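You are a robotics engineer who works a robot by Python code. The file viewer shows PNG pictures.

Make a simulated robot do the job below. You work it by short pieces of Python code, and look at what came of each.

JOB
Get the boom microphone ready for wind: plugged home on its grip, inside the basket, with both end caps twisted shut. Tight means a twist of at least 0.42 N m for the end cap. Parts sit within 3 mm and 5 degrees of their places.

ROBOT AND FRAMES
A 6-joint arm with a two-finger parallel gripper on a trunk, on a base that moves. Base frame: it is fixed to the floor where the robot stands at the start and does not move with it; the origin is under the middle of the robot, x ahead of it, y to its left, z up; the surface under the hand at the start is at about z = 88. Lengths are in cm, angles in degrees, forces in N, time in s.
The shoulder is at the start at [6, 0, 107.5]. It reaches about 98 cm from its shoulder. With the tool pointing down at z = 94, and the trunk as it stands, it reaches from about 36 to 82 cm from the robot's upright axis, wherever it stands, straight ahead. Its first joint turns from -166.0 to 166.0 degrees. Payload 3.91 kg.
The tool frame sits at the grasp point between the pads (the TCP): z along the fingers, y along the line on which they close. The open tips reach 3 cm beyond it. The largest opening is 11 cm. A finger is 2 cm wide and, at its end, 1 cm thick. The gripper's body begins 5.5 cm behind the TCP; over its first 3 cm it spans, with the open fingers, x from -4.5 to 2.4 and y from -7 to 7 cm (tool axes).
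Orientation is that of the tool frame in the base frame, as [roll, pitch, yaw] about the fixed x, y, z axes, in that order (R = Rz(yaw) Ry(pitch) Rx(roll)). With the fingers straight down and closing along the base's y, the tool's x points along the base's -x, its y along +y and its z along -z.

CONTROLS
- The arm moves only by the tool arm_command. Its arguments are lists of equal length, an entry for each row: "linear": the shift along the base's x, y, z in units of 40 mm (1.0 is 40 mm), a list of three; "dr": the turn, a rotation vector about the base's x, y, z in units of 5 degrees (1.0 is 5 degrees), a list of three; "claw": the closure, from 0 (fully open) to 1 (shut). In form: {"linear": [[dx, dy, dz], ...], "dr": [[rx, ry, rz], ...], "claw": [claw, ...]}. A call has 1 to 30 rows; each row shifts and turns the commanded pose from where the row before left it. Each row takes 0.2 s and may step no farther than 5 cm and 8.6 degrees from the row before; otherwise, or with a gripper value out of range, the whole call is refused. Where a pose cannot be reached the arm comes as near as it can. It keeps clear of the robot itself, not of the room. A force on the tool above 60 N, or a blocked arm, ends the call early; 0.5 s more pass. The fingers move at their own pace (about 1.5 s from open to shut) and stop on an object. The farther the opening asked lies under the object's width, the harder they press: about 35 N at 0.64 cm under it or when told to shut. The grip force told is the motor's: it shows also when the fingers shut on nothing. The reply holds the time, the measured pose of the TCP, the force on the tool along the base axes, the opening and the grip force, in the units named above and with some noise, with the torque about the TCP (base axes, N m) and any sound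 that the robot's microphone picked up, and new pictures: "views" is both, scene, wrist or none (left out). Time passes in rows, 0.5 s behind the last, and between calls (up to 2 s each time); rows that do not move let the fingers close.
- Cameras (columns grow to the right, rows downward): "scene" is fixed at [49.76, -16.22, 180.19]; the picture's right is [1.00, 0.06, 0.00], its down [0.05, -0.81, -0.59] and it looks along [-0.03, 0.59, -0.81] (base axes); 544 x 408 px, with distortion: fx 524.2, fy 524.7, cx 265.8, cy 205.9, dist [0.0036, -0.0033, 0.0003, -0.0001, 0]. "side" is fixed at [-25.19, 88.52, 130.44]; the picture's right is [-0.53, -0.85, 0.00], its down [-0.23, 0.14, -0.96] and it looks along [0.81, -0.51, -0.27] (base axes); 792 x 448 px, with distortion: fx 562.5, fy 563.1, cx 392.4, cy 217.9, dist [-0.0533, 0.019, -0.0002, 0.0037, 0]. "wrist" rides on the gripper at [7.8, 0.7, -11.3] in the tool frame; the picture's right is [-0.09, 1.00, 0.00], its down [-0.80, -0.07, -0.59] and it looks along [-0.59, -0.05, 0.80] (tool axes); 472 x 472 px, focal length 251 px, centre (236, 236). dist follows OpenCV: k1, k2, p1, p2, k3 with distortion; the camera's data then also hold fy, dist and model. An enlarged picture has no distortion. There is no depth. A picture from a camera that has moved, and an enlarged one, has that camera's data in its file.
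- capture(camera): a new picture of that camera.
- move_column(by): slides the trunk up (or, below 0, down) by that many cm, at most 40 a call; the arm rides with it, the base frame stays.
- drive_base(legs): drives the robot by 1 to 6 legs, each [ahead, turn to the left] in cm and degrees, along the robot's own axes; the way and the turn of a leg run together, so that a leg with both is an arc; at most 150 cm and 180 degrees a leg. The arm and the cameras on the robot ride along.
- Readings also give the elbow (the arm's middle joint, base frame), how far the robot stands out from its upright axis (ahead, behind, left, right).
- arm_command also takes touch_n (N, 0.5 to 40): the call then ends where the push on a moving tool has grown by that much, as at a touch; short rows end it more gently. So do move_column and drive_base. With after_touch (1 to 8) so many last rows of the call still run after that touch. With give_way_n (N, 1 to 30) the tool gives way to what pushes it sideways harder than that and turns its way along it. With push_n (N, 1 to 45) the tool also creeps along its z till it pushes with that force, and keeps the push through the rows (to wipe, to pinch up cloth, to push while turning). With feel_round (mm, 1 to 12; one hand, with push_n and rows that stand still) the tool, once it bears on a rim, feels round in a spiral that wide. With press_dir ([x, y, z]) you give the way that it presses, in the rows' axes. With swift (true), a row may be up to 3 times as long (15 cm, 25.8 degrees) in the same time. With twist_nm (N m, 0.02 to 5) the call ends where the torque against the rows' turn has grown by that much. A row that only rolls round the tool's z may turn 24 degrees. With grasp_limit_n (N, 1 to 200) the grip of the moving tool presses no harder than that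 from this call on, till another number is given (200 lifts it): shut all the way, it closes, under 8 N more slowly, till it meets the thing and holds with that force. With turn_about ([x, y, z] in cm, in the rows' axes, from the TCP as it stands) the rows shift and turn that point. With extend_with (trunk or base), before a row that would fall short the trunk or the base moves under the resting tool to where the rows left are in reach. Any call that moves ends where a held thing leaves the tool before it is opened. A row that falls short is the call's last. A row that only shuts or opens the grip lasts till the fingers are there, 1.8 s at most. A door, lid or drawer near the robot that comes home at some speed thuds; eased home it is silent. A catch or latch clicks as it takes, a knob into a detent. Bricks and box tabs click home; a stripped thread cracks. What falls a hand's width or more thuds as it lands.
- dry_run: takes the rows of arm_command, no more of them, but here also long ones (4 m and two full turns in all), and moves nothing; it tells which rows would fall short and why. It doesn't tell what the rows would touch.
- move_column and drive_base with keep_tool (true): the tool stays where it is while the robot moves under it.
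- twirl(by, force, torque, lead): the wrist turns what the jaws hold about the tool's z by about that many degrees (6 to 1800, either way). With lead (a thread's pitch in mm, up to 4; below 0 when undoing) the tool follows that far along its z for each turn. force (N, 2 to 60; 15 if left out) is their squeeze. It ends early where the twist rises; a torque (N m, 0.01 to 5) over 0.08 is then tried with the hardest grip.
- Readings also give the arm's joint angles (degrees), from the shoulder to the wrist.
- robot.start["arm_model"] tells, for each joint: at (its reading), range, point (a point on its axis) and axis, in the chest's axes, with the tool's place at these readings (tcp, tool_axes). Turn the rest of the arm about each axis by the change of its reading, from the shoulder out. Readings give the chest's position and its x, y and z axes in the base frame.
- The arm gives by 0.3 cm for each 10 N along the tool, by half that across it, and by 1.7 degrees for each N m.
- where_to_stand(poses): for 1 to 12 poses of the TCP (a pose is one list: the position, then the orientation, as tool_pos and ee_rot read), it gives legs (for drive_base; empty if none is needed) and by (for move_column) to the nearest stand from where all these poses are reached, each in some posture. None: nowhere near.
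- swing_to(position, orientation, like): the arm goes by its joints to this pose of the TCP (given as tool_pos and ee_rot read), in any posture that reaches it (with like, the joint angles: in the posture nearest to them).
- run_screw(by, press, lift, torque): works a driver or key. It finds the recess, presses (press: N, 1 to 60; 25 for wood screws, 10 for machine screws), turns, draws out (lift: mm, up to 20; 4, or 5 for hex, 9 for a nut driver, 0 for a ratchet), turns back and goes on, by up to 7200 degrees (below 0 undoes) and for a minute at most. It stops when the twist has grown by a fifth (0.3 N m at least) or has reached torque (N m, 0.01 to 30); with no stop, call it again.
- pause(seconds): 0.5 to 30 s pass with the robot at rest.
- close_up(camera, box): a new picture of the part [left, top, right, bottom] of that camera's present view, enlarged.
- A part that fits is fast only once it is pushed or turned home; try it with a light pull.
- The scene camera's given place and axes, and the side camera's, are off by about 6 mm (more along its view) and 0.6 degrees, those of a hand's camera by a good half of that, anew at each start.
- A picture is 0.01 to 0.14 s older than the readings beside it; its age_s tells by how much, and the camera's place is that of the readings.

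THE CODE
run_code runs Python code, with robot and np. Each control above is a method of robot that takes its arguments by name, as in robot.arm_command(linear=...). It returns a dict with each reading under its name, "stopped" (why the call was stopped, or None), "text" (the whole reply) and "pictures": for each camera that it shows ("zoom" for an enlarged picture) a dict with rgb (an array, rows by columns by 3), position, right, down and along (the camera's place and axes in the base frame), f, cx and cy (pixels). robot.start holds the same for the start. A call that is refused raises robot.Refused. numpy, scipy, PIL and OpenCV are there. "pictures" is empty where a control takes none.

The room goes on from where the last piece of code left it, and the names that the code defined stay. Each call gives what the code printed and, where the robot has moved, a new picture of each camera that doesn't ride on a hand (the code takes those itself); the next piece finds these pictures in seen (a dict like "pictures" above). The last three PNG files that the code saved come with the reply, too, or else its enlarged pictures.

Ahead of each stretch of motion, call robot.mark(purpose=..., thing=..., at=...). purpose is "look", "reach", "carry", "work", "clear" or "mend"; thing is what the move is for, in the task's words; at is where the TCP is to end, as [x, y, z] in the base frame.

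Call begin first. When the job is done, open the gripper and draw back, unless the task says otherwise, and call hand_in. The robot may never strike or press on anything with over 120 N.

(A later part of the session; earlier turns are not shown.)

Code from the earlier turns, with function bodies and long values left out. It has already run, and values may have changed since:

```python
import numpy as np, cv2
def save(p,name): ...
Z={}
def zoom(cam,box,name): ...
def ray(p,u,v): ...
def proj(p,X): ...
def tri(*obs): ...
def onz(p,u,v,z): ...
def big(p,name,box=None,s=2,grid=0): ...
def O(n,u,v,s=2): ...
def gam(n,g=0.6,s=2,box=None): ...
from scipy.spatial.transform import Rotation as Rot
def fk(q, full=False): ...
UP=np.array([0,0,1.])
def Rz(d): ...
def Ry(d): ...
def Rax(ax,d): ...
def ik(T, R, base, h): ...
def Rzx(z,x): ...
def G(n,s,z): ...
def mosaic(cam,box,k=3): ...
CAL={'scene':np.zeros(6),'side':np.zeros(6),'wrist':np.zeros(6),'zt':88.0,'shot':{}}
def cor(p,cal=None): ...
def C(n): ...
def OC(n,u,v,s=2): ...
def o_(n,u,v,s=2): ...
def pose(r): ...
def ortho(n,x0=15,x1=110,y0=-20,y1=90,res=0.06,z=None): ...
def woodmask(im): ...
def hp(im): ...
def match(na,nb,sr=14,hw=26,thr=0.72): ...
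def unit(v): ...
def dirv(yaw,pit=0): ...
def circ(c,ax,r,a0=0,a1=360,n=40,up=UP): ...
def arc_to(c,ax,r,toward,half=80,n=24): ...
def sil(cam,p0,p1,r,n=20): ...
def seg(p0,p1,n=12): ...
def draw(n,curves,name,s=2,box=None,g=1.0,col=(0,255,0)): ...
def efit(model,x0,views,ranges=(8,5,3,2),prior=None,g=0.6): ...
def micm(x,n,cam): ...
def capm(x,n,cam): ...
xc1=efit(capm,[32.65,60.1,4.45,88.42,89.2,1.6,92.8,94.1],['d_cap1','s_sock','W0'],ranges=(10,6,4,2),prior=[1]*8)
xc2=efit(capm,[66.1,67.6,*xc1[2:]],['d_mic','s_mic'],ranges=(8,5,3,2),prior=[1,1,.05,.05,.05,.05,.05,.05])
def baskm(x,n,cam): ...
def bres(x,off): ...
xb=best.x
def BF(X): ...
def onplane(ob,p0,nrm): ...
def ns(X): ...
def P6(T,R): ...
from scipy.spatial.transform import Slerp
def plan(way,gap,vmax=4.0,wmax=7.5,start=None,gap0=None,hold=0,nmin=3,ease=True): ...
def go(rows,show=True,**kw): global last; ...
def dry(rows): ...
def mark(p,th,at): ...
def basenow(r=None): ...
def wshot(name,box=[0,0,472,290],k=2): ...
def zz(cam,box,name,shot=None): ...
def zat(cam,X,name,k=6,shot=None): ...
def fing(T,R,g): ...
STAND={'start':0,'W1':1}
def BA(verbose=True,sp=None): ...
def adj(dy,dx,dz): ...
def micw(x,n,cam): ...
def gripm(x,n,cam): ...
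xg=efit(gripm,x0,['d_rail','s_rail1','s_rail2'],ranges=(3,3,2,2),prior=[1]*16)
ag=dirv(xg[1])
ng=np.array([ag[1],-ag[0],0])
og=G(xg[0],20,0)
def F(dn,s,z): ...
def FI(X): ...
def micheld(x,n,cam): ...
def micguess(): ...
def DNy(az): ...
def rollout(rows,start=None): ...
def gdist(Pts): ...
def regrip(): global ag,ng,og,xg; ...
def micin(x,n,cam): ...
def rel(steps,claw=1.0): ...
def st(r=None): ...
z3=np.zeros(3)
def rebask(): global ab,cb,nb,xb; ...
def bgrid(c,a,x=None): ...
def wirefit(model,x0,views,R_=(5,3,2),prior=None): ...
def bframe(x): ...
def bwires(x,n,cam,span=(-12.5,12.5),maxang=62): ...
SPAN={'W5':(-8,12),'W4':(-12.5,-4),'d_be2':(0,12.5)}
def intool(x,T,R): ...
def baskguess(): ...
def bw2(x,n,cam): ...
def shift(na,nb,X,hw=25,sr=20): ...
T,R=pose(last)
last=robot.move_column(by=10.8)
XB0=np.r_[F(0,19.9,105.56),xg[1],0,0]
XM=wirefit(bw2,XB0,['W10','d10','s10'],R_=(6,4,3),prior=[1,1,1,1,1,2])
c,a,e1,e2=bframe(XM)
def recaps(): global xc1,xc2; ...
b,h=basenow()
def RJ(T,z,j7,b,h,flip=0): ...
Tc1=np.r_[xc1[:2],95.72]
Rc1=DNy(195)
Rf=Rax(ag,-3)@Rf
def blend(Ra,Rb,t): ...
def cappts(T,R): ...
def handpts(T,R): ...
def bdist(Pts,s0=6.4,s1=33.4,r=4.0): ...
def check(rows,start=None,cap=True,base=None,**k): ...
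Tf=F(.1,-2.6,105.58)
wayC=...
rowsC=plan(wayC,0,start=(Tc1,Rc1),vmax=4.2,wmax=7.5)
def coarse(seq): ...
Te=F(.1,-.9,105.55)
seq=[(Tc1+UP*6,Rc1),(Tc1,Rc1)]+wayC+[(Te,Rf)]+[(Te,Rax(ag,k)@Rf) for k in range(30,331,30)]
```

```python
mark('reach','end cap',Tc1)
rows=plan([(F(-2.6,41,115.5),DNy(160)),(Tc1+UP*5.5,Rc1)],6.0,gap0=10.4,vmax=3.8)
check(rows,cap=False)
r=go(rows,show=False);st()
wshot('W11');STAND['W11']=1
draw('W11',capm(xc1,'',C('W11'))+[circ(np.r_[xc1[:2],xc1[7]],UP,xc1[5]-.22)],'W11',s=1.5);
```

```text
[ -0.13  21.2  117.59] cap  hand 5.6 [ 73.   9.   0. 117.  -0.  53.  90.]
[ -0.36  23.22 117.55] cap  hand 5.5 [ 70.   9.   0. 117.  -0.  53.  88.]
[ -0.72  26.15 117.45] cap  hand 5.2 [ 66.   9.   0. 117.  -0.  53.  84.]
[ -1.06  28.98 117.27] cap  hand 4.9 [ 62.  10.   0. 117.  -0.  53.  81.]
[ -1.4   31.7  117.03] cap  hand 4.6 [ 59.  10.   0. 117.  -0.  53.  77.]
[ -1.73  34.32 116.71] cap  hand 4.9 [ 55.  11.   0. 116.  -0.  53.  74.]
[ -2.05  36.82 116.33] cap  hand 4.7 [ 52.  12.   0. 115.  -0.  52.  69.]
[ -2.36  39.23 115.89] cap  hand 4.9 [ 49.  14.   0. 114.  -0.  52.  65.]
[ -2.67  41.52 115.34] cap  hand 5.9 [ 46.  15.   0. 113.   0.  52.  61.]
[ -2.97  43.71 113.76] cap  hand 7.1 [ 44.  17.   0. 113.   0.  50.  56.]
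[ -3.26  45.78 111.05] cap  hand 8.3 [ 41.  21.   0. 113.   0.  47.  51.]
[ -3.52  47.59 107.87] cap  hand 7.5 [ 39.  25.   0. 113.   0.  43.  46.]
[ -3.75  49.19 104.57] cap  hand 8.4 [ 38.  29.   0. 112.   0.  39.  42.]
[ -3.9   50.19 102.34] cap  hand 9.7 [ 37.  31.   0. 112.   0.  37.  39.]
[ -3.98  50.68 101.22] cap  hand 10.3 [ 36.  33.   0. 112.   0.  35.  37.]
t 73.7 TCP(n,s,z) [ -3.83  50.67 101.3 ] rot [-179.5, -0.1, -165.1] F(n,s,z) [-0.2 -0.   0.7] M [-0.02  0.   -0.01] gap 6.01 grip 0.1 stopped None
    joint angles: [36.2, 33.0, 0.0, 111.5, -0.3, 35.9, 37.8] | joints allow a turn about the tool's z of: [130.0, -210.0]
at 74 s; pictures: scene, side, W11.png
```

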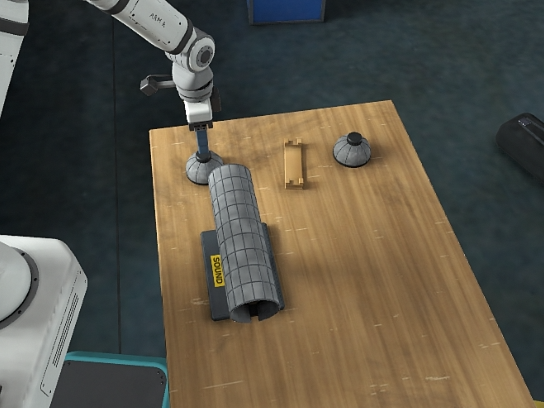

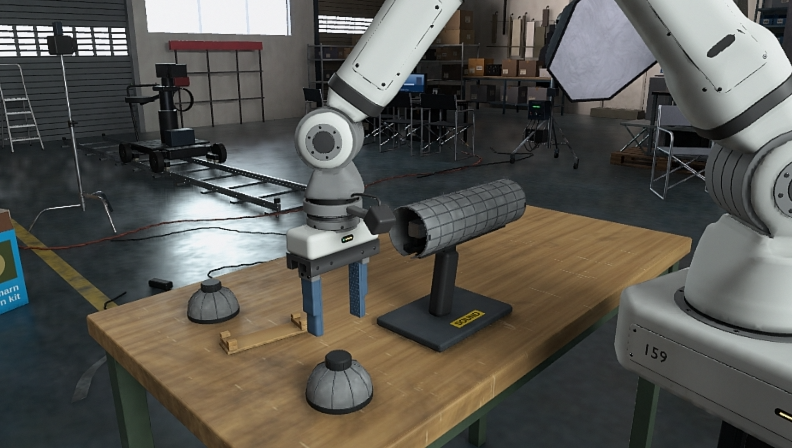

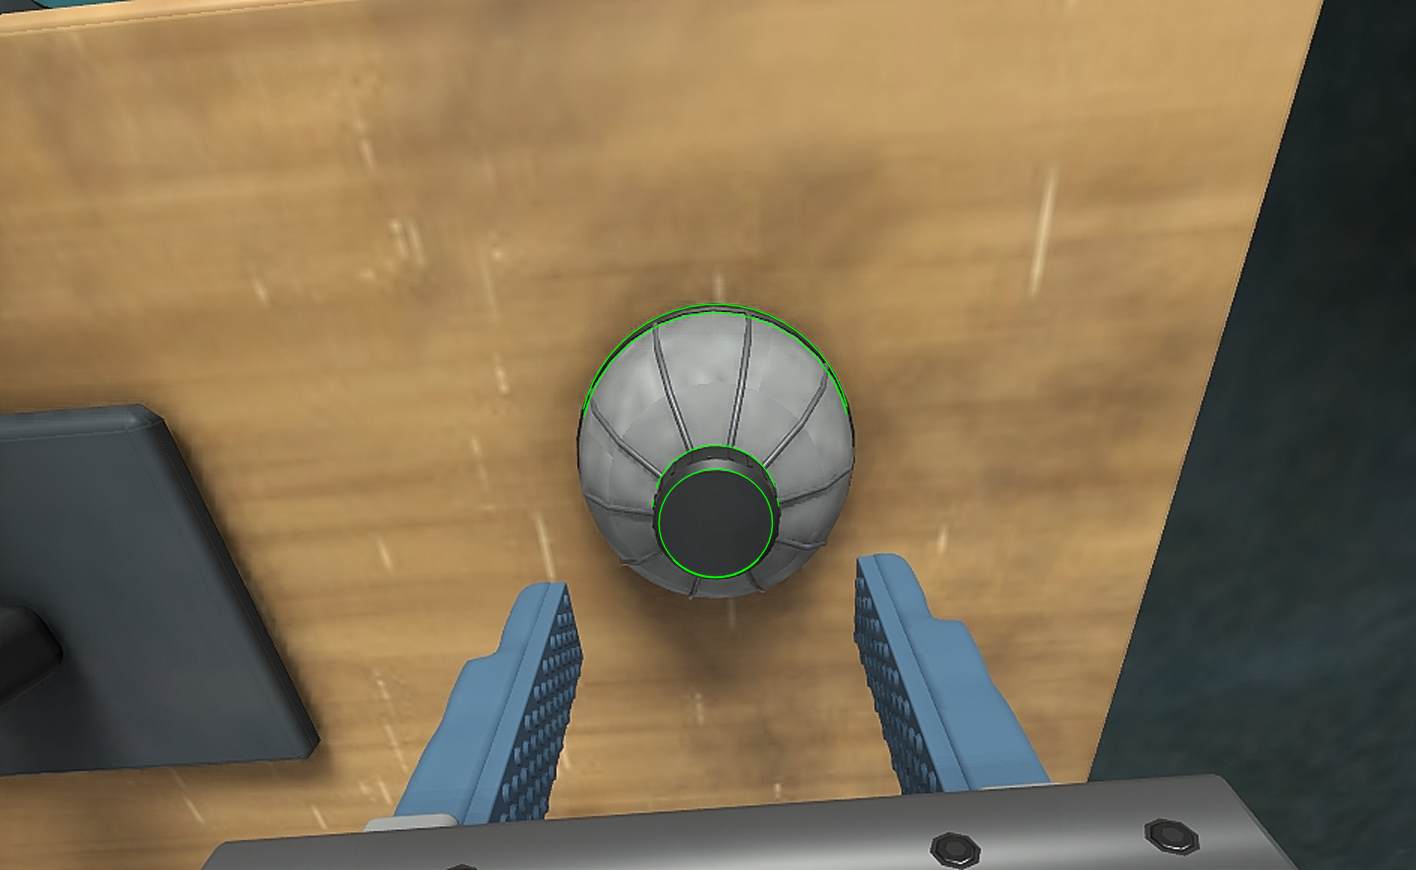

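```python
r=go(plan([(Tc1,Rc1)],4.8,gap0=6,vmax=1.8),show=False);st()
T,R=pose(last);e=R.T@(Tc1-T);print('err tool',e.round(2))
if abs(e[0])<.13 and abs(e[1])<.3 and abs(e[2])<.15:
    r=go(dict(linear=[[0,0,0]],dr=[[0,0,0]],claw=[1.0]),show=False);st()
wshot('W12',box=[100,60,380,300],k=3);STAND['W12']=1
draw('W12',capm(xc1,'',C('W12'))+[circ(np.r_[xc1[:2],xc1[7]],UP,xc1[5]-.22)],'W12',s=1.3);
zat('side',np.r_[xc1[:2],93],'d12',6);big(Z['d12'],'d12',s=1.5)
```

```text
t 75.7 TCP(n,s,z) [-4.06 50.78 95.69] rot [179.6, 0.0, -165.0] F(n,s,z) [ 0.   0.5 -0.9] M [-0.01 -0.01  0.  ] gap 4.82 grip 0.0 stopped None
    joint angles: [36.3, 39.2, 0.0, 112.0, 0.5, 28.7, 37.0] | joints allow a turn about the tool's z of: [130.0, -210.0]
err tool [-0.08 -0.1  -0.03]
t 76.2 TCP(n,s,z) [-4.06 50.79 95.55] rot [179.7, 0.0, -165.0] F(n,s,z) [-0.2 -0.  -0. ] M [0.02 0.   0.  ] gap 3.19 grip 34.7 stopped None
    joint angles: [36.2, 39.1, 0.0, 112.1, 0.5, 28.7, 37.0] | joints allow a turn about the tool's z of: [130.0, -210.0]
at 76 s; pictures: scene, side, W12.png, d12.png
```

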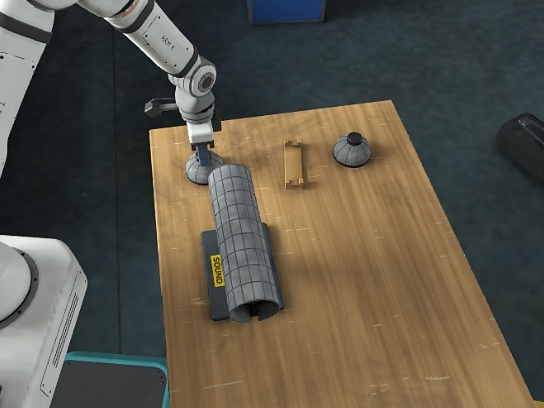

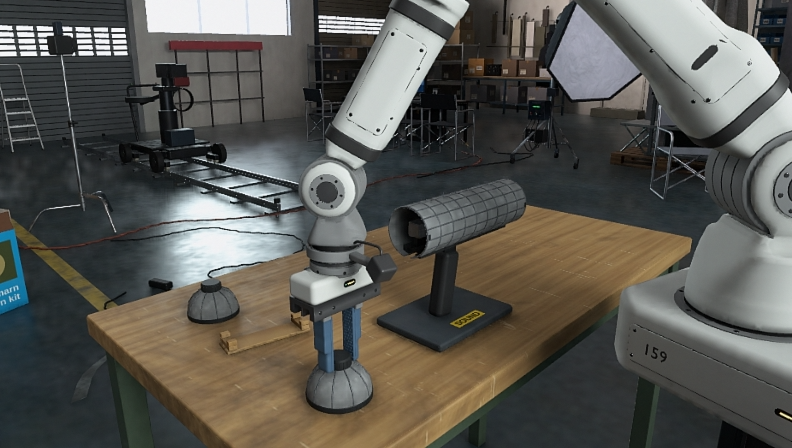

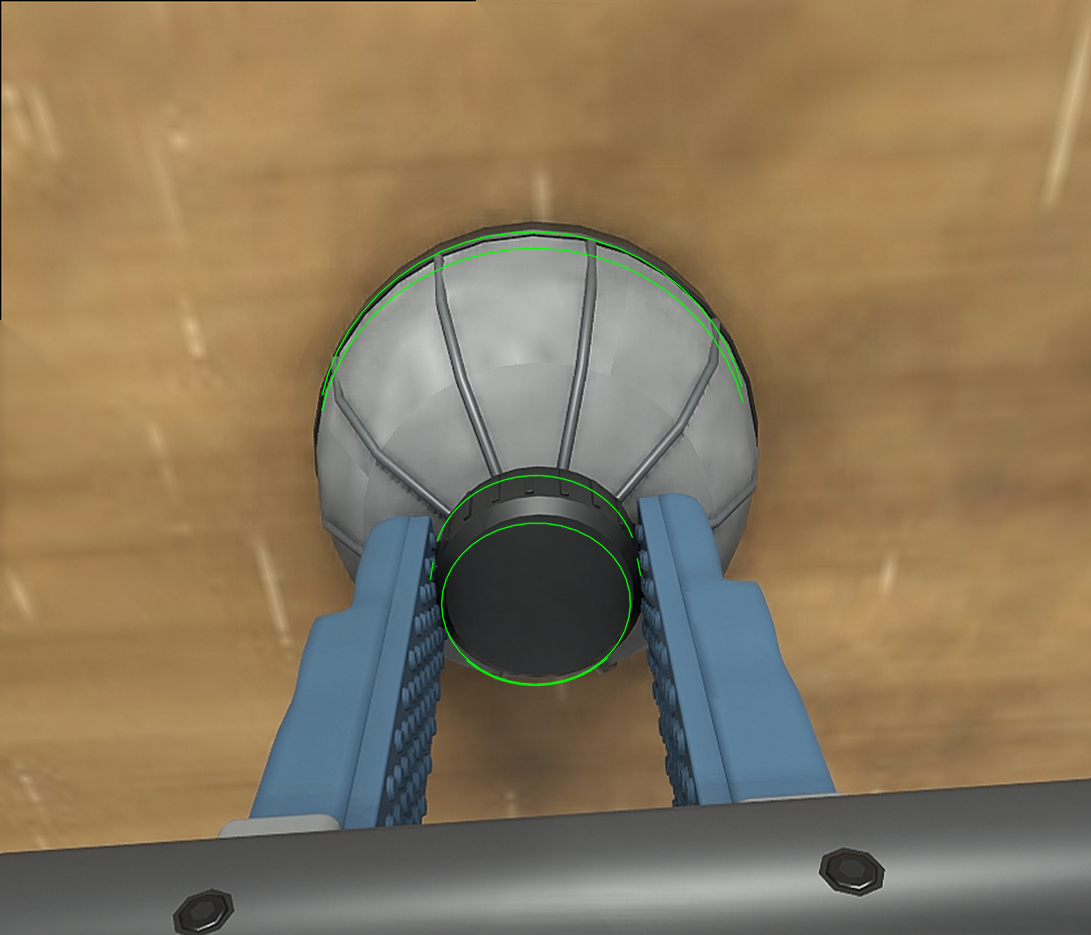

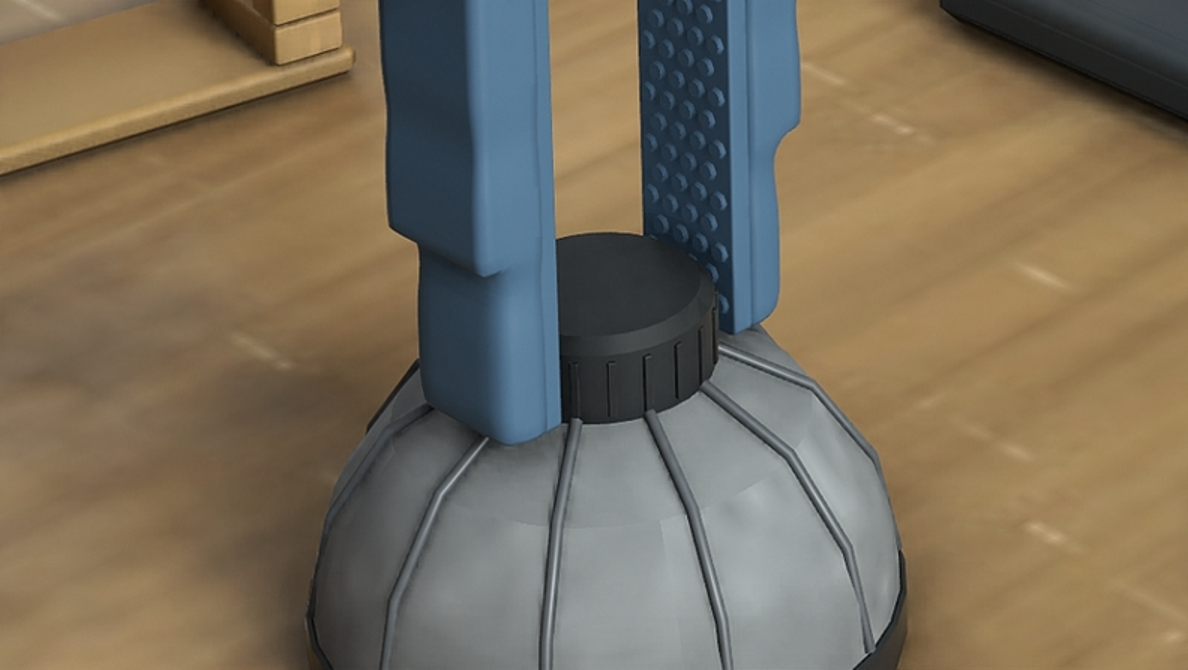

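```python
ps=[];Rs=[]
for n in ['W1','W2','W3','W4','W5','W6','W7','W8','W10','W11','W12']:
    p=Z[n];T,R=p['tool'];ps.append(R.T@(p['position']-T));Rs.append(R.T@np.stack([p['right'],p['down'],p['along']],1))
print(np.round(ps,2).T);CT=np.mean(ps,0);CR=Rot.from_matrix(Rs).mean().as_matrix()
def toolview(n):
    p=dict(Z[n]);p.update(position=CT,right=CR[:,0],down=CR[:,1],along=CR[:,2],shot=None);Z[n+'t']=p;return n+'t'
def capaxis(x): return x[:3],unit([np.radians(x[3]),np.radians(x[4]),1])
def caphand(x,n,cam):
    c,z=capaxis(x);Rr,z0,z1,rk,zk0,zk1=xc1[2:8];X=np.array([1.,0,0])
    return [arc_to(c,z,Rr,X,60),arc_to(c-z*(z1-z0),z,Rr-.12,X,60),arc_to(c-z*(zk0-z0),z,rk,X,55),circ(c-z*(zk1-z0),z,rk-.22),arc_to(c-z*(z1-z0),z,Rr,[.1,1,0],10,6),arc_to(c-z*(z1-z0),z,Rr,[.1,-1,0],10,6)]
n=toolview('W12');xh=efit(caphand,[0.05,0,7.5,0,0],[n],ranges=(8,5,3,2),prior=[1,1,1,.3,.3])
draw(n,caphand(xh,n,C(n)),'a',s=1.3)
Tf=F(.1,-2.7,105.58)
T,R=pose(last)
wayC=[(T+UP*5,R),(F(-4.5,42.5,118),blend(Rc1,Rf,.15)),(F(-2.3,20,122.5),blend(Rc1,Rf,.42)),(F(0,0.3,119.3),blend(Rc1,Rf,.72)),(F(.1,-3.5,111),blend(Rc1,Rf,.92)),(Tf,Rf)]
rowsC=plan(wayC,0,vmax=4.0,wmax=7.5);check(rowsC);dry(rowsC);
```

```text
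[[  7.84   7.87   7.84   7.76   7.89   7.78   7.91   7.78   7.76   7.86
    7.9 ]
 [  0.68   0.61   0.74   0.66   0.67   0.85   0.78   0.8    0.71   0.57
    0.58]
 [-11.28 -11.21 -11.28 -11.12 -11.35 -11.4  -11.4  -11.28 -11.24 -11.2
  -11.26]]
fit [-0.04   0.055  7.416  0.144 -0.317] med res px 0.4
[-4.06 50.79 96.83] cap 17.1 hand 10.4 [ 36.  38.   0. 112.   0.  30.  37.]
[-4.06 50.79 99.38] cap 15.8 hand 10.4 [ 36.  35.   0. 112.   0.  33.  37.]
[ -4.08  50.55 103.2 ] cap 14.2 hand 10.0 [ 36.  30.   0. 113.   1.  35.  35.]
[ -4.14  49.62 106.92] cap 12.5 hand 9.5 [ 37.  24.   0. 115.   1.  36.  32.]
[ -4.24  48.21 110.48] cap 11.0 hand 9.8 [ 39.  19.   0. 117.   2.  37.  28.]
[ -4.34  46.38 113.84] cap 9.4 hand 10.1 [ 41.  14.   0. 118.   4.  38.  23.]
[ -4.45  44.01 116.84] cap 7.4 hand 9.0 [ 44.   8.   0. 121.   6.  39.  16.]
[ -4.48  40.82 118.8 ] cap 5.2 hand 7.8 [ 49.   3.   0. 124.  12.  37.   3.]
[ -4.24  37.21 120.04] cap 3.1 hand 7.3 [ 56.  -0.   0. 127.  21.  36. -15.]
[ -3.87  33.51 120.96] cap 3.1 hand 7.8 [ 64.  -3.   0. 129.  30.  37. -32.]
[ -3.44  29.76 121.66] cap 3.6 hand 8.3 [ 73.  -4.   0. 130.  39.  41. -49.]
[ -2.99  25.99 122.16] cap 4.0 hand 8.7 [ 81.  -3.   0. 130.  45.  45. -63.]
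[ -2.54  22.19 122.45] cap 4.3 hand 9.0 [ 89.  -1.   0. 129.  50.  51. -76.]
[ -2.12  18.39 122.47] cap 4.3 hand 9.1 [ 97.   2.   0. 127.  53.  58. -89.]
[ -1.66  14.59 122.25] cap 4.3 hand 9.0 [104.   7.   0. 125.  55.  65. -99.]
[ -1.19  10.81 121.85] cap 4.1 hand 8.8 [ 109.   12.    0.  121.   55.   71. -108.]
[ -0.71   7.05 121.28] cap 3.8 hand 8.6 [ 114.   18.    0.  116.   55.   78. -115.]
[ -0.28   3.37 120.47] cap 3.5 hand 8.5 [ 118.   24.    0.  110.   55.   85. -121.]
[ -0.02   0.62 119.48] cap 3.0 hand 9.0 [ 120.   30.    0.  104.   55.   92. -127.]
[  0.05  -1.06 118.03] cap 2.5 hand 8.6 [ 121.   36.    0.  100.   54.   98. -133.]
[  0.08  -2.48 115.62] cap 2.1 hand 7.6 [ 122.   42.    0.   96.   54.  103. -139.]
[  0.1   -3.36 112.67] cap 2.2 hand 7.0 [ 122.   49.    0.   92.   53.  107. -145.]
[  0.1   -3.4  109.35] cap 2.0 hand 6.7 [ 121.   55.    0.   88.   51.  111. -151.]
[  0.1   -2.99 106.82] cap 1.7 hand 6.3 [ 121.   59.    0.   86.   50.  113. -156.]
[  0.1   -2.7  105.58] cap 1.5 hand 6.1 [ 120.   61.    0.   85.   50.  113. -158.]
25 every row is in reach
at 76 s; pictures: scene, side, a.png
```

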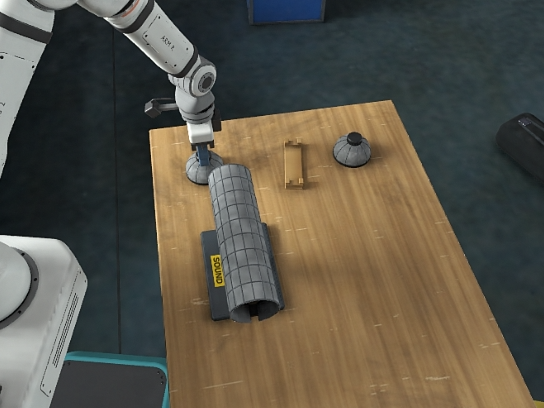

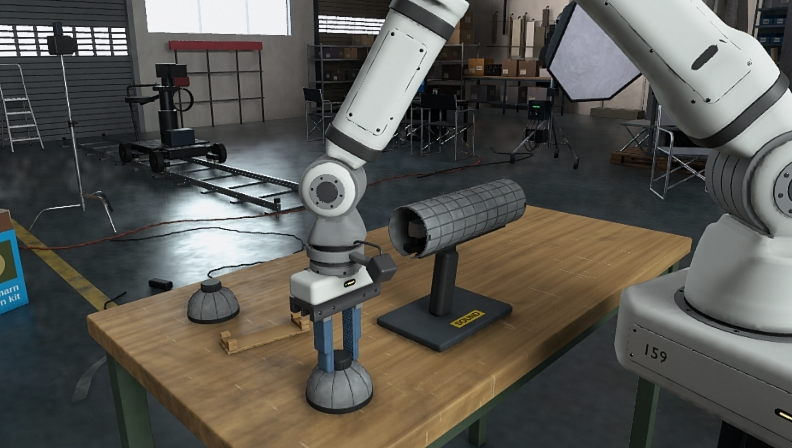

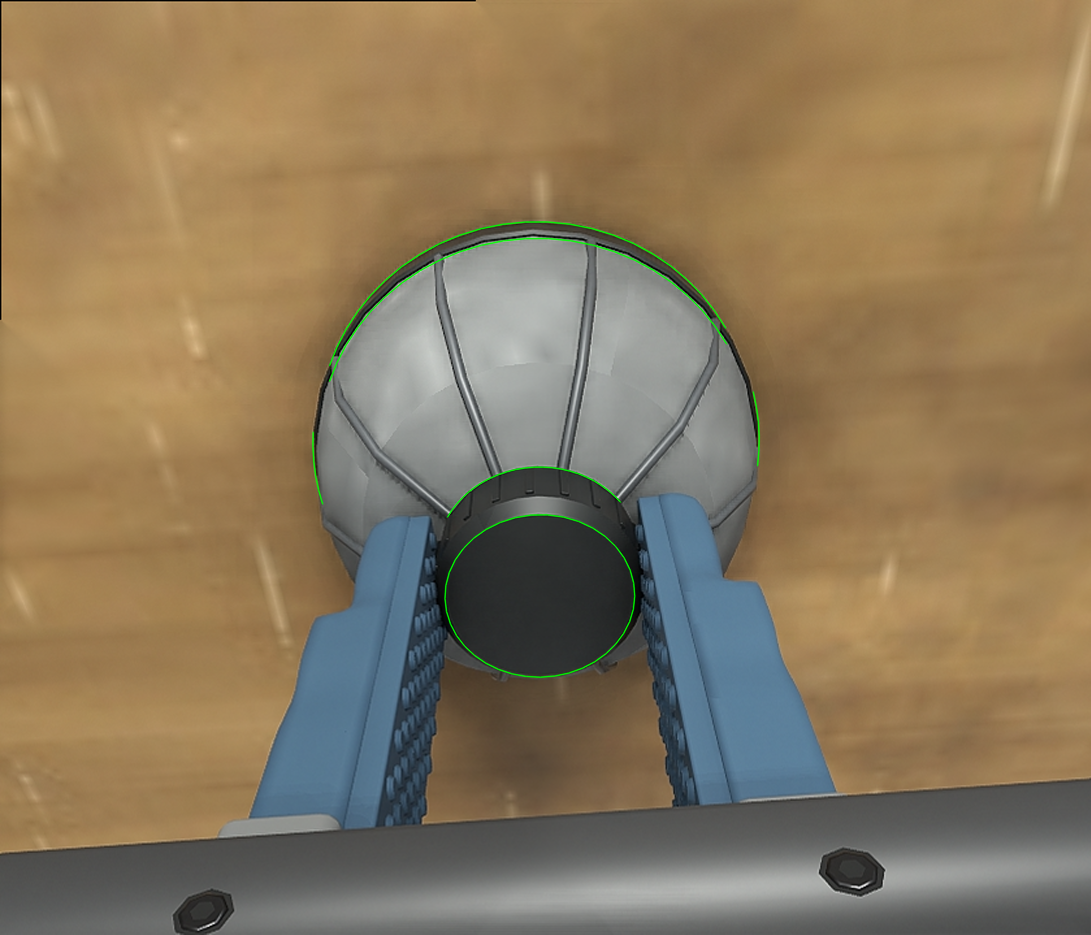

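```python
mark('carry','end cap',Tf)
r=go(rowsC,show=False);st()
wshot('W13',box=[100,40,380,300],k=3);STAND['W13']=1
zat('side',F(0,5,105.6),'d13',7);zat('scene',F(0,5,105.6),'s13',6)
n=toolview('W13');xh=efit(caphand,xh,[n],ranges=(8,5,3,2),prior=[1,1,1,1,1]);draw(n,caphand(xh,n,C(n)),'W13',s=1.3)
gam('d13',.6,2);gam('s13',.7,2)
```

```text
t 81.8 TCP(n,s,z) [  0.14  -2.8  105.7 ] rot [-92.1, 86.8, 11.7] F(n,s,z) [ 0.4 -0.3  0.1] M [-0.04 -0.02  0.  ] gap 3.19 grip 35.3 stopped None
    joint angles: [120.3, 60.9, 0.0, 85.0, 49.9, 113.4, -157.8] | joints allow a turn about the tool's z of: [330.0, -10.0]
fit [ 0.007  0.072  7.362  0.22  -0.2  ] med res px 0.46
at 82 s; pictures: scene, side, W13.png, d13.png, s13.png
```

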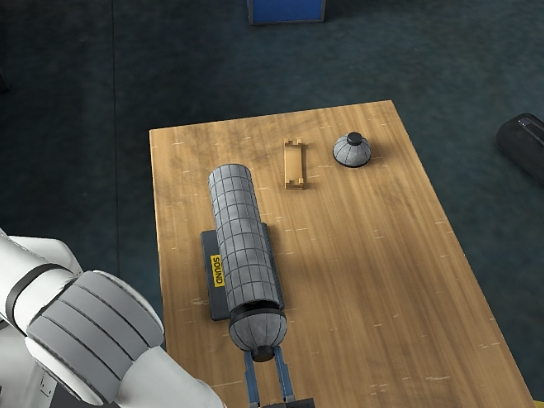

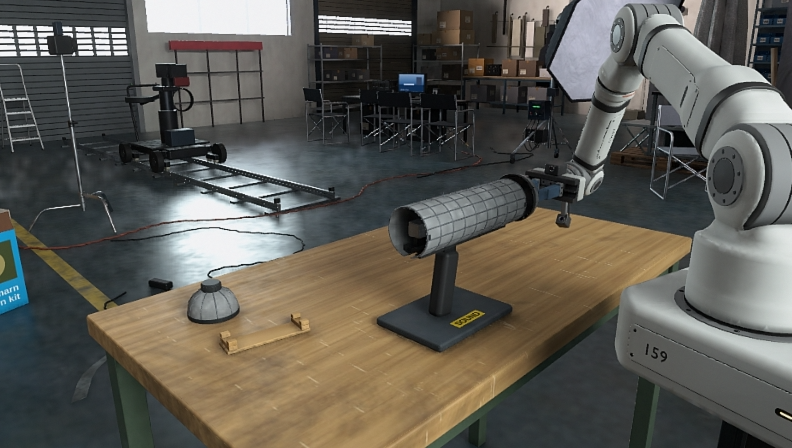

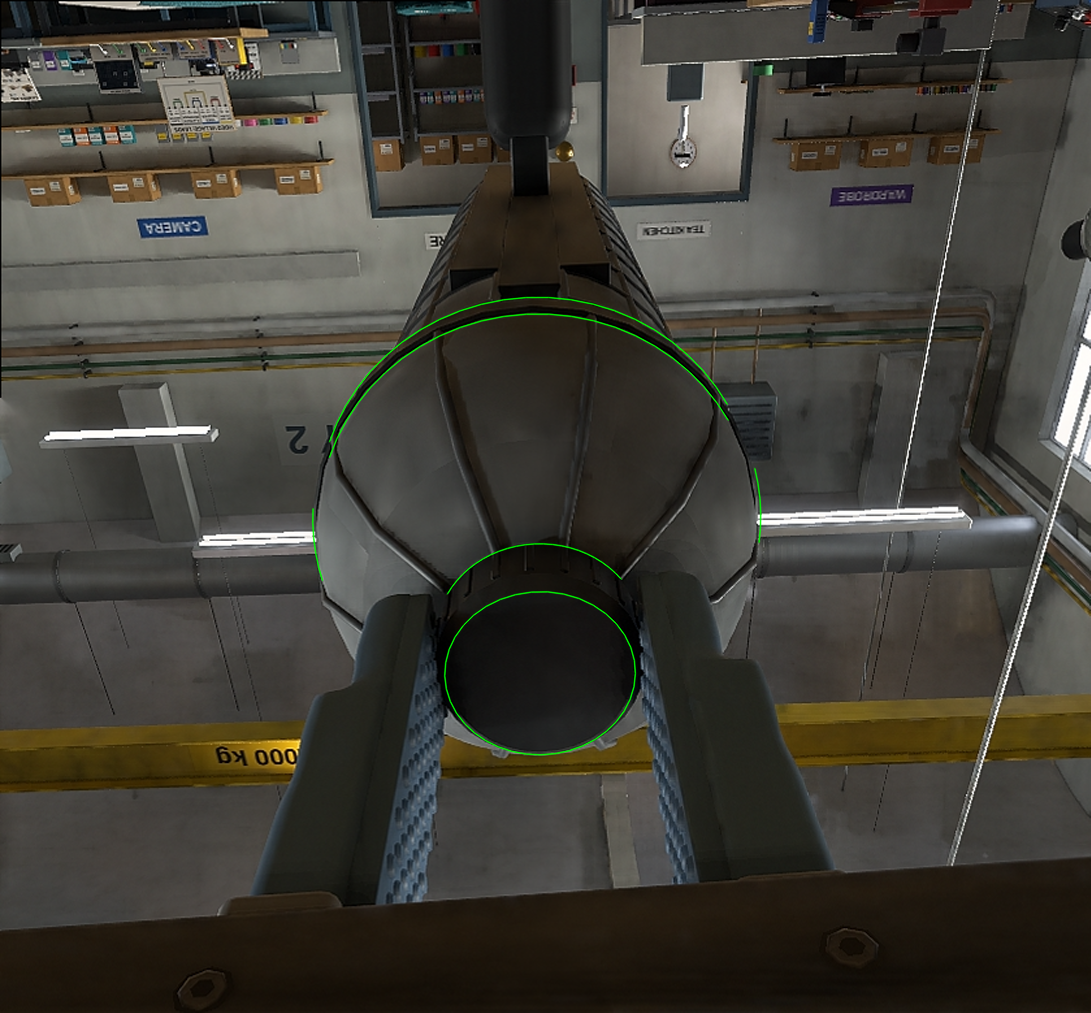

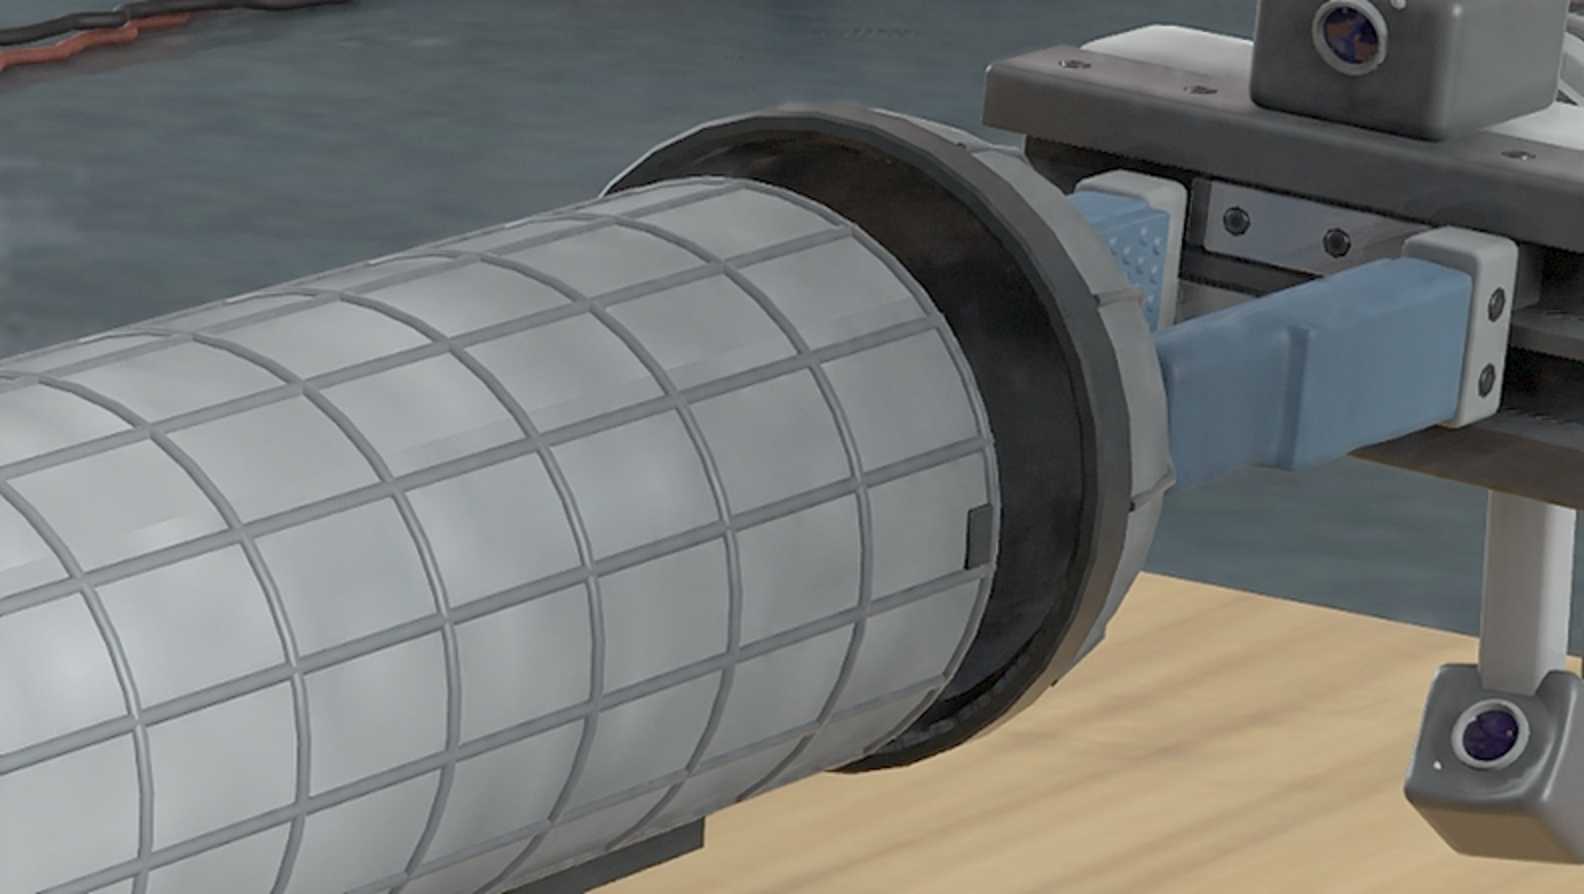

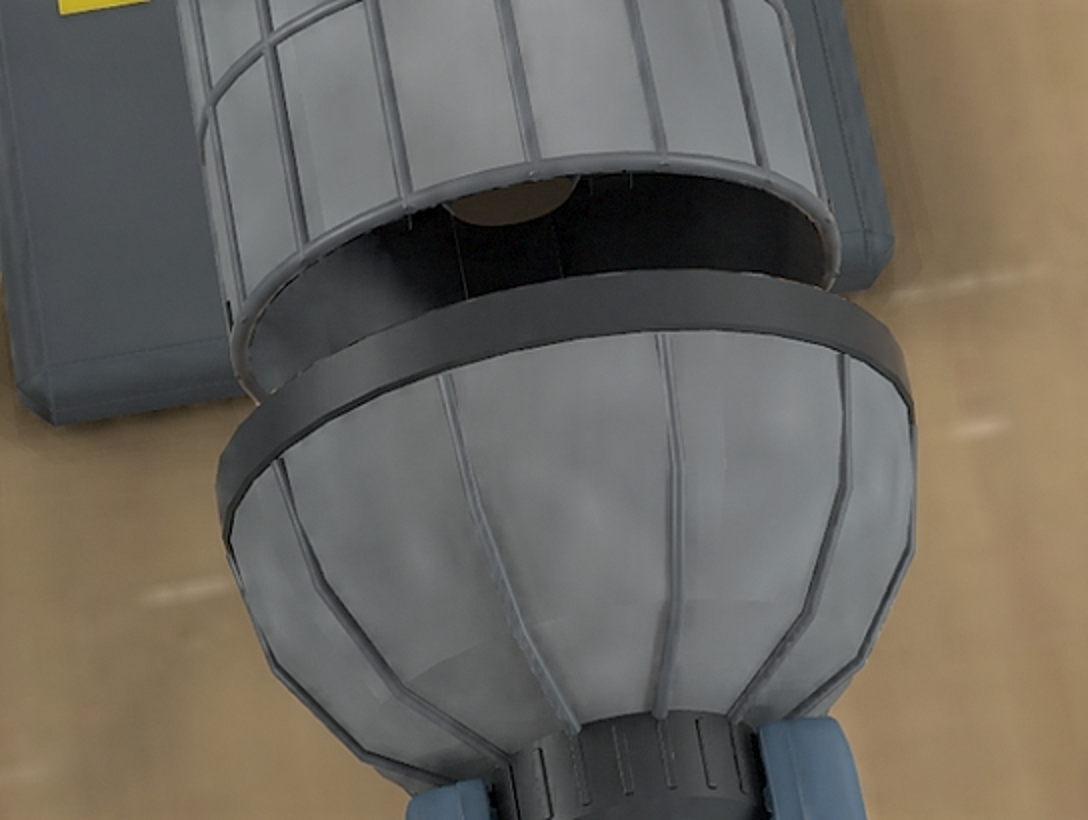

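```python
def capw(x,n,cam):
    c=x[:3];z=dirv(x[3],x[4]);Rr,z0,z1,rk,zk0,zk1=xc1[2:8];v=cam['position']-c;Rr-=.01
    if v@z>0 and cam['cam']=='side': # seen from the open side
        return [arc_to(c-z*(z1-z0),z,Rr,v+UP*10,70),arc_to(c,z,Rr,UP+ng*.45,14,8),arc_to(c,z,Rr,-UP-.25*ng,12,8)]
    if v@z>0: return [arc_to(c-z*(z1-z0),z,Rr,v,80),arc_to(c,z,Rr,v,60)]
    return [arc_to(c,z,Rr,v,85),arc_to(c-z*(z1-z0),z,Rr-.1,v,75),arc_to(c-z*(zk0-z0),z,rk,v,45)]
def capguess():
    T,R=pose(last);z=R[:,2];return np.r_[T+R@np.array([0,0.03,7.42]),np.degrees(np.arctan2(z[1],z[0])),np.degrees(np.arcsin(z[2]))]
x0=capguess();print(FI(x0[:3]),x0[3:])
xw=efit(capw,x0,['d13','s13'],ranges=(8,5,3,2),prior=[1,1,1,.5,.5]);print('rim',FI(xw[:3]),xw[3]-XM[3],xw[4])
for n in('d13','s13'): draw(n,capw(xw,n,C(n))+[circ(c-a*xb[5]/2,a,xb[4])],n,s=1.7,g=.6)
```

```text
[  0.1    4.62 105.68] [103.79672853  -0.117199  ]
fit [ 47.844  16.621 105.709 103.701  -0.146] med res px 0.3
rim [  0.09   4.66 105.71] -0.3158928817626503 -0.14588952149306253
at 82 s; pictures: d13.png, s13.png
```

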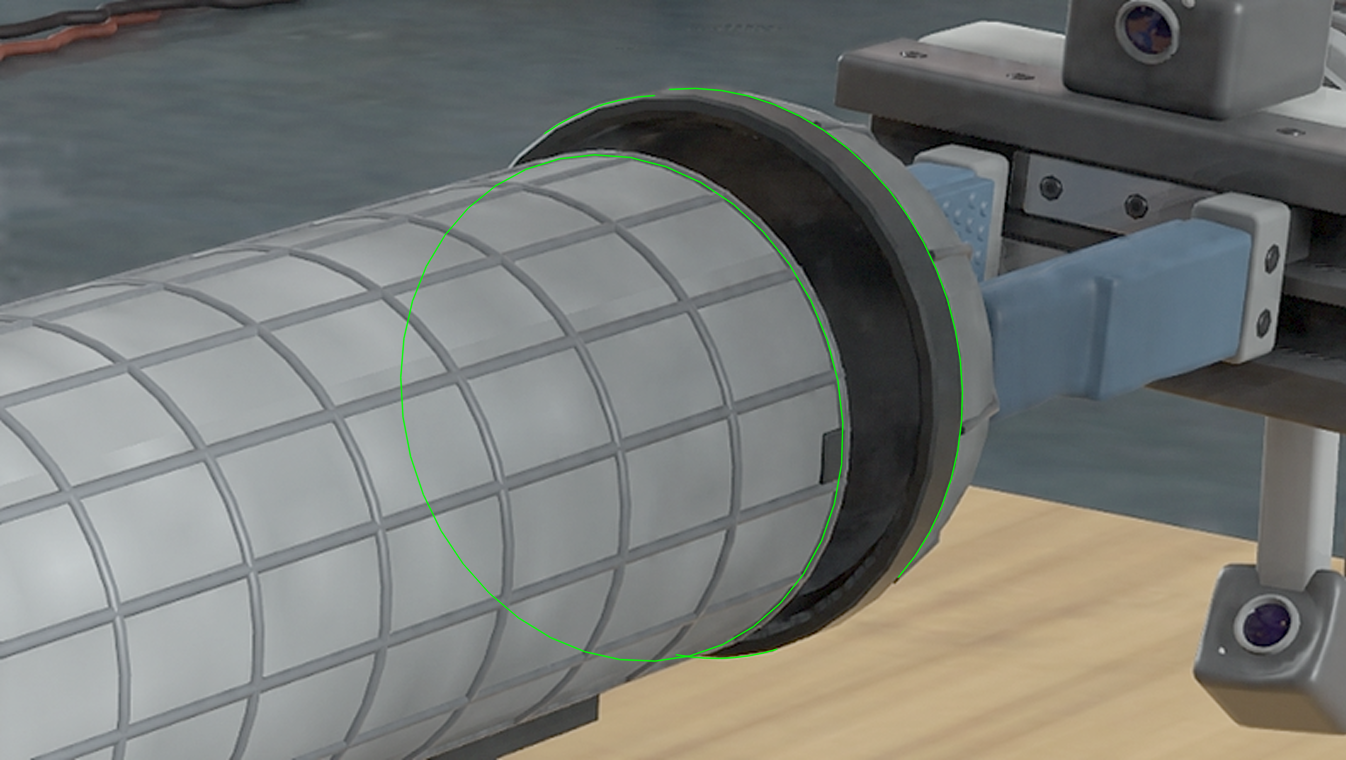

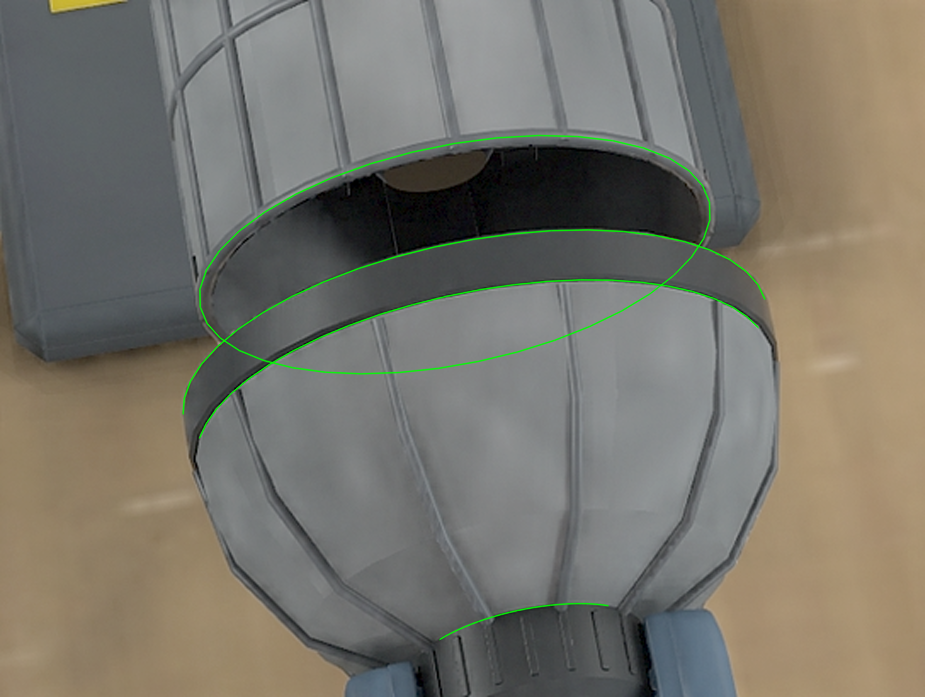

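```python
mark('work','end cap',F(.1,0,105.55))
r=go(rel([(ag*1.0-UP*.16,UP*.1,2),(ag*.6,z3,2),(ag*1.6,z3,8)]),show=False,touch_n=4);st()
def lookfront():
    global xw
    zat('side',F(0,6,105.6),'d13',7);zat('scene',F(0,6,105.6),'s13',6)
    xw=efit(capw,capguess(),['d13','s13'],ranges=(6,4,3,2),prior=[1,1,1,.5,.5]);print('rim',FI(xw[:3]),xw[3]-XM[3],xw[4])
    for n in('d13','s13'): draw(n,capw(xw,n,C(n)),n,s=1.7,g=.6)
lookfront()
```

```text
t 84.5 TCP(n,s,z) [  0.01  -0.14 105.52] rot [-91.2, 86.8, 12.5] F(n,s,z) [-0.4 -0.5  0.6] M [ 0.07 -0.04  0.11] gap 3.19 grip 35.1 stopped stopped in row 11: the force on the tool changed by as much as was asked; the commanded pose now lies on the row's line, as far along as the tool got
    joint angles: [118.5, 59.5, 0.0, 89.2, 50.7, 111.0, -159.5] | joints allow a turn about the tool's z of: [330.0, -10.0] | stopped in row 11: the force on the tool changed by as much as was asked; the commanded pose now lies on the row's line, as far along as the tool got
fit [ 47.202  19.173 105.556 103.895  -0.199] med res px 0.29
rim [  0.08   7.29 105.56] -0.12220726002252036 -0.19870841599793004
at 84 s; pictures: scene, side, d13.png, s13.png
```

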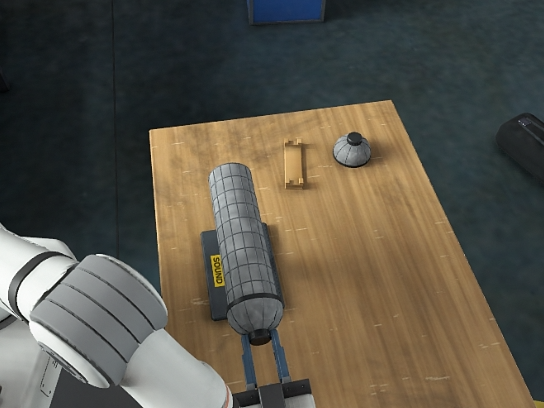

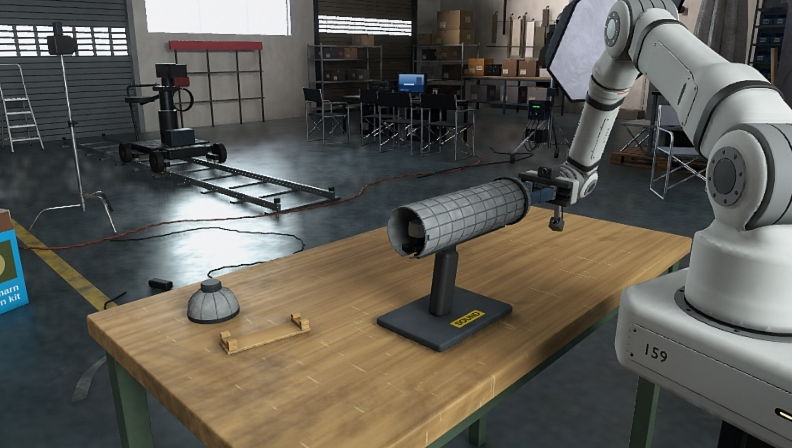

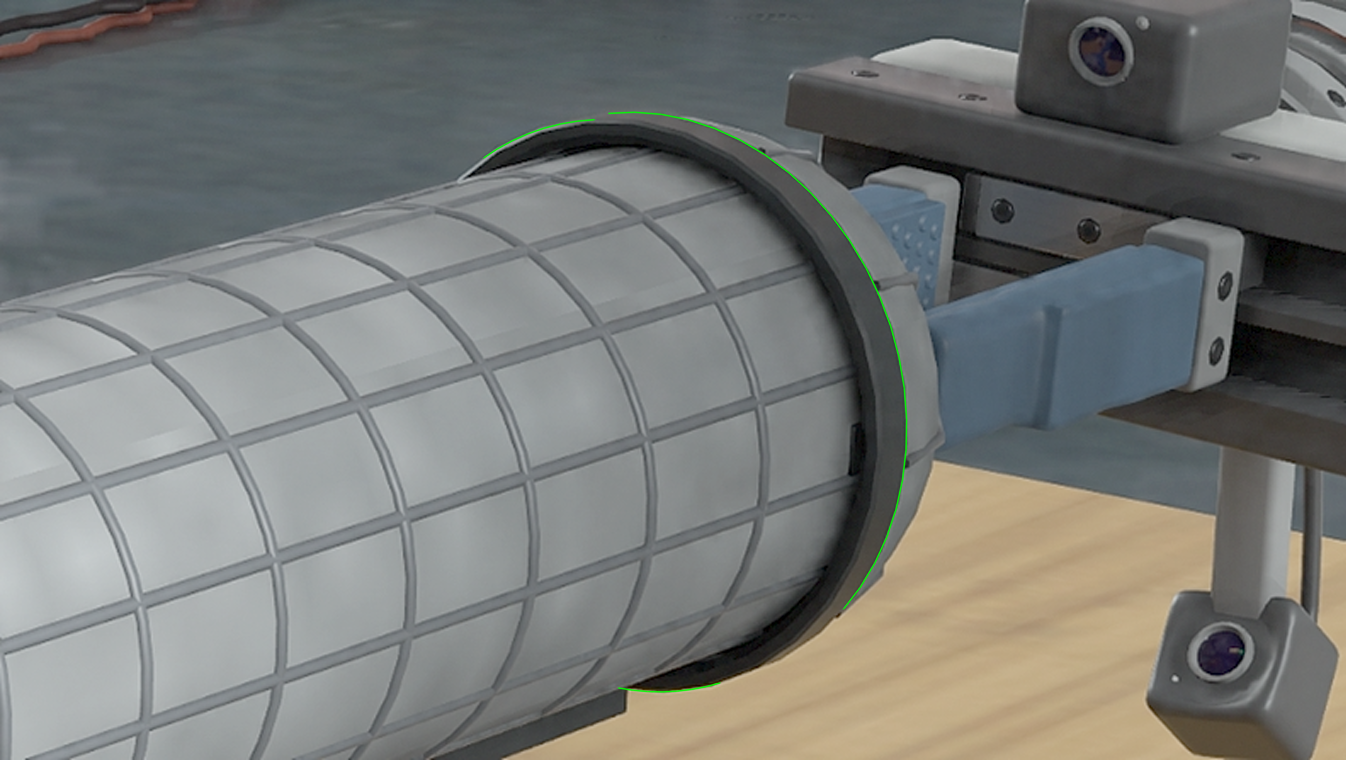

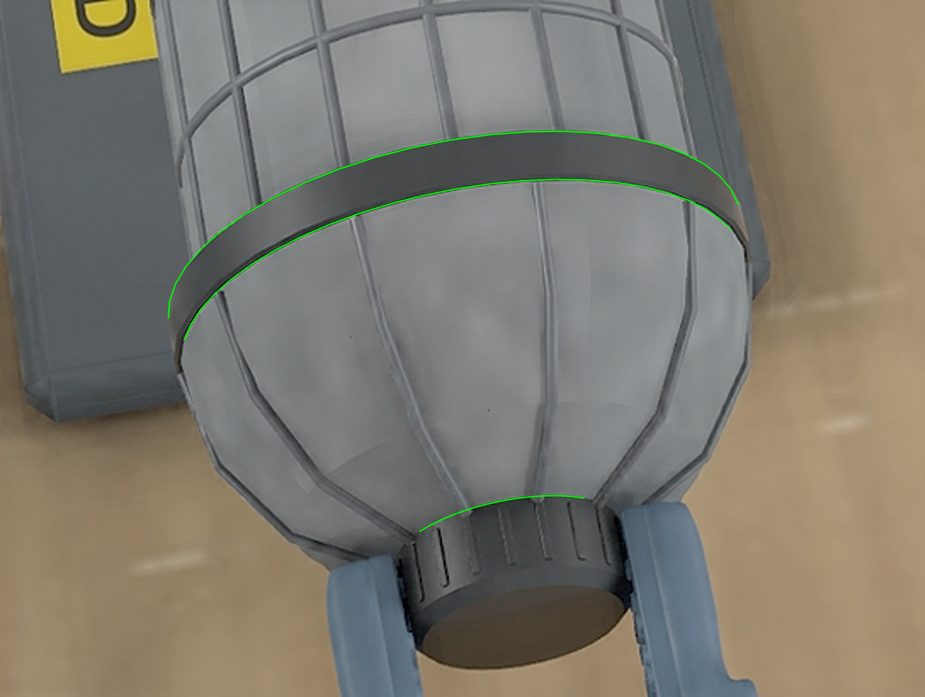

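```python
T,R=pose(last);zt_=dirv(xg[1]+.1)
mark('work','end cap',T)
r=go(rel([(z3,zt_*240,30)]),show=False,twist_nm=0.2);st()
lookfront()
```

```text
t 86.4 TCP(n,s,z) [ -0.15  -0.27 105.5 ] rot [89.9, 43.3, -166.0] F(n,s,z) [-2.6  1.2  1.5] M [0.07 0.27 0.18] gap 3.19 grip 35.0 stopped stopped in row 8: the torque grew by the amount asked; the commanded pose is now the measured one
    joint angles: [118.5, 59.4, 0.0, 89.4, 50.5, 111.1, -109.7] | joints allow a turn about the tool's z of: [280.0, -60.0] | stopped in row 8: the torque grew by the amount asked; the commanded pose is now the measured one
fit [ 47.095  19.125 105.57  103.808  -1.082] med res px 0.57
rim [ -0.04   7.27 105.57] -0.20914100098536892 -1.0817952947910912
at 86 s; pictures: scene, side, d13.png, s13.png
```

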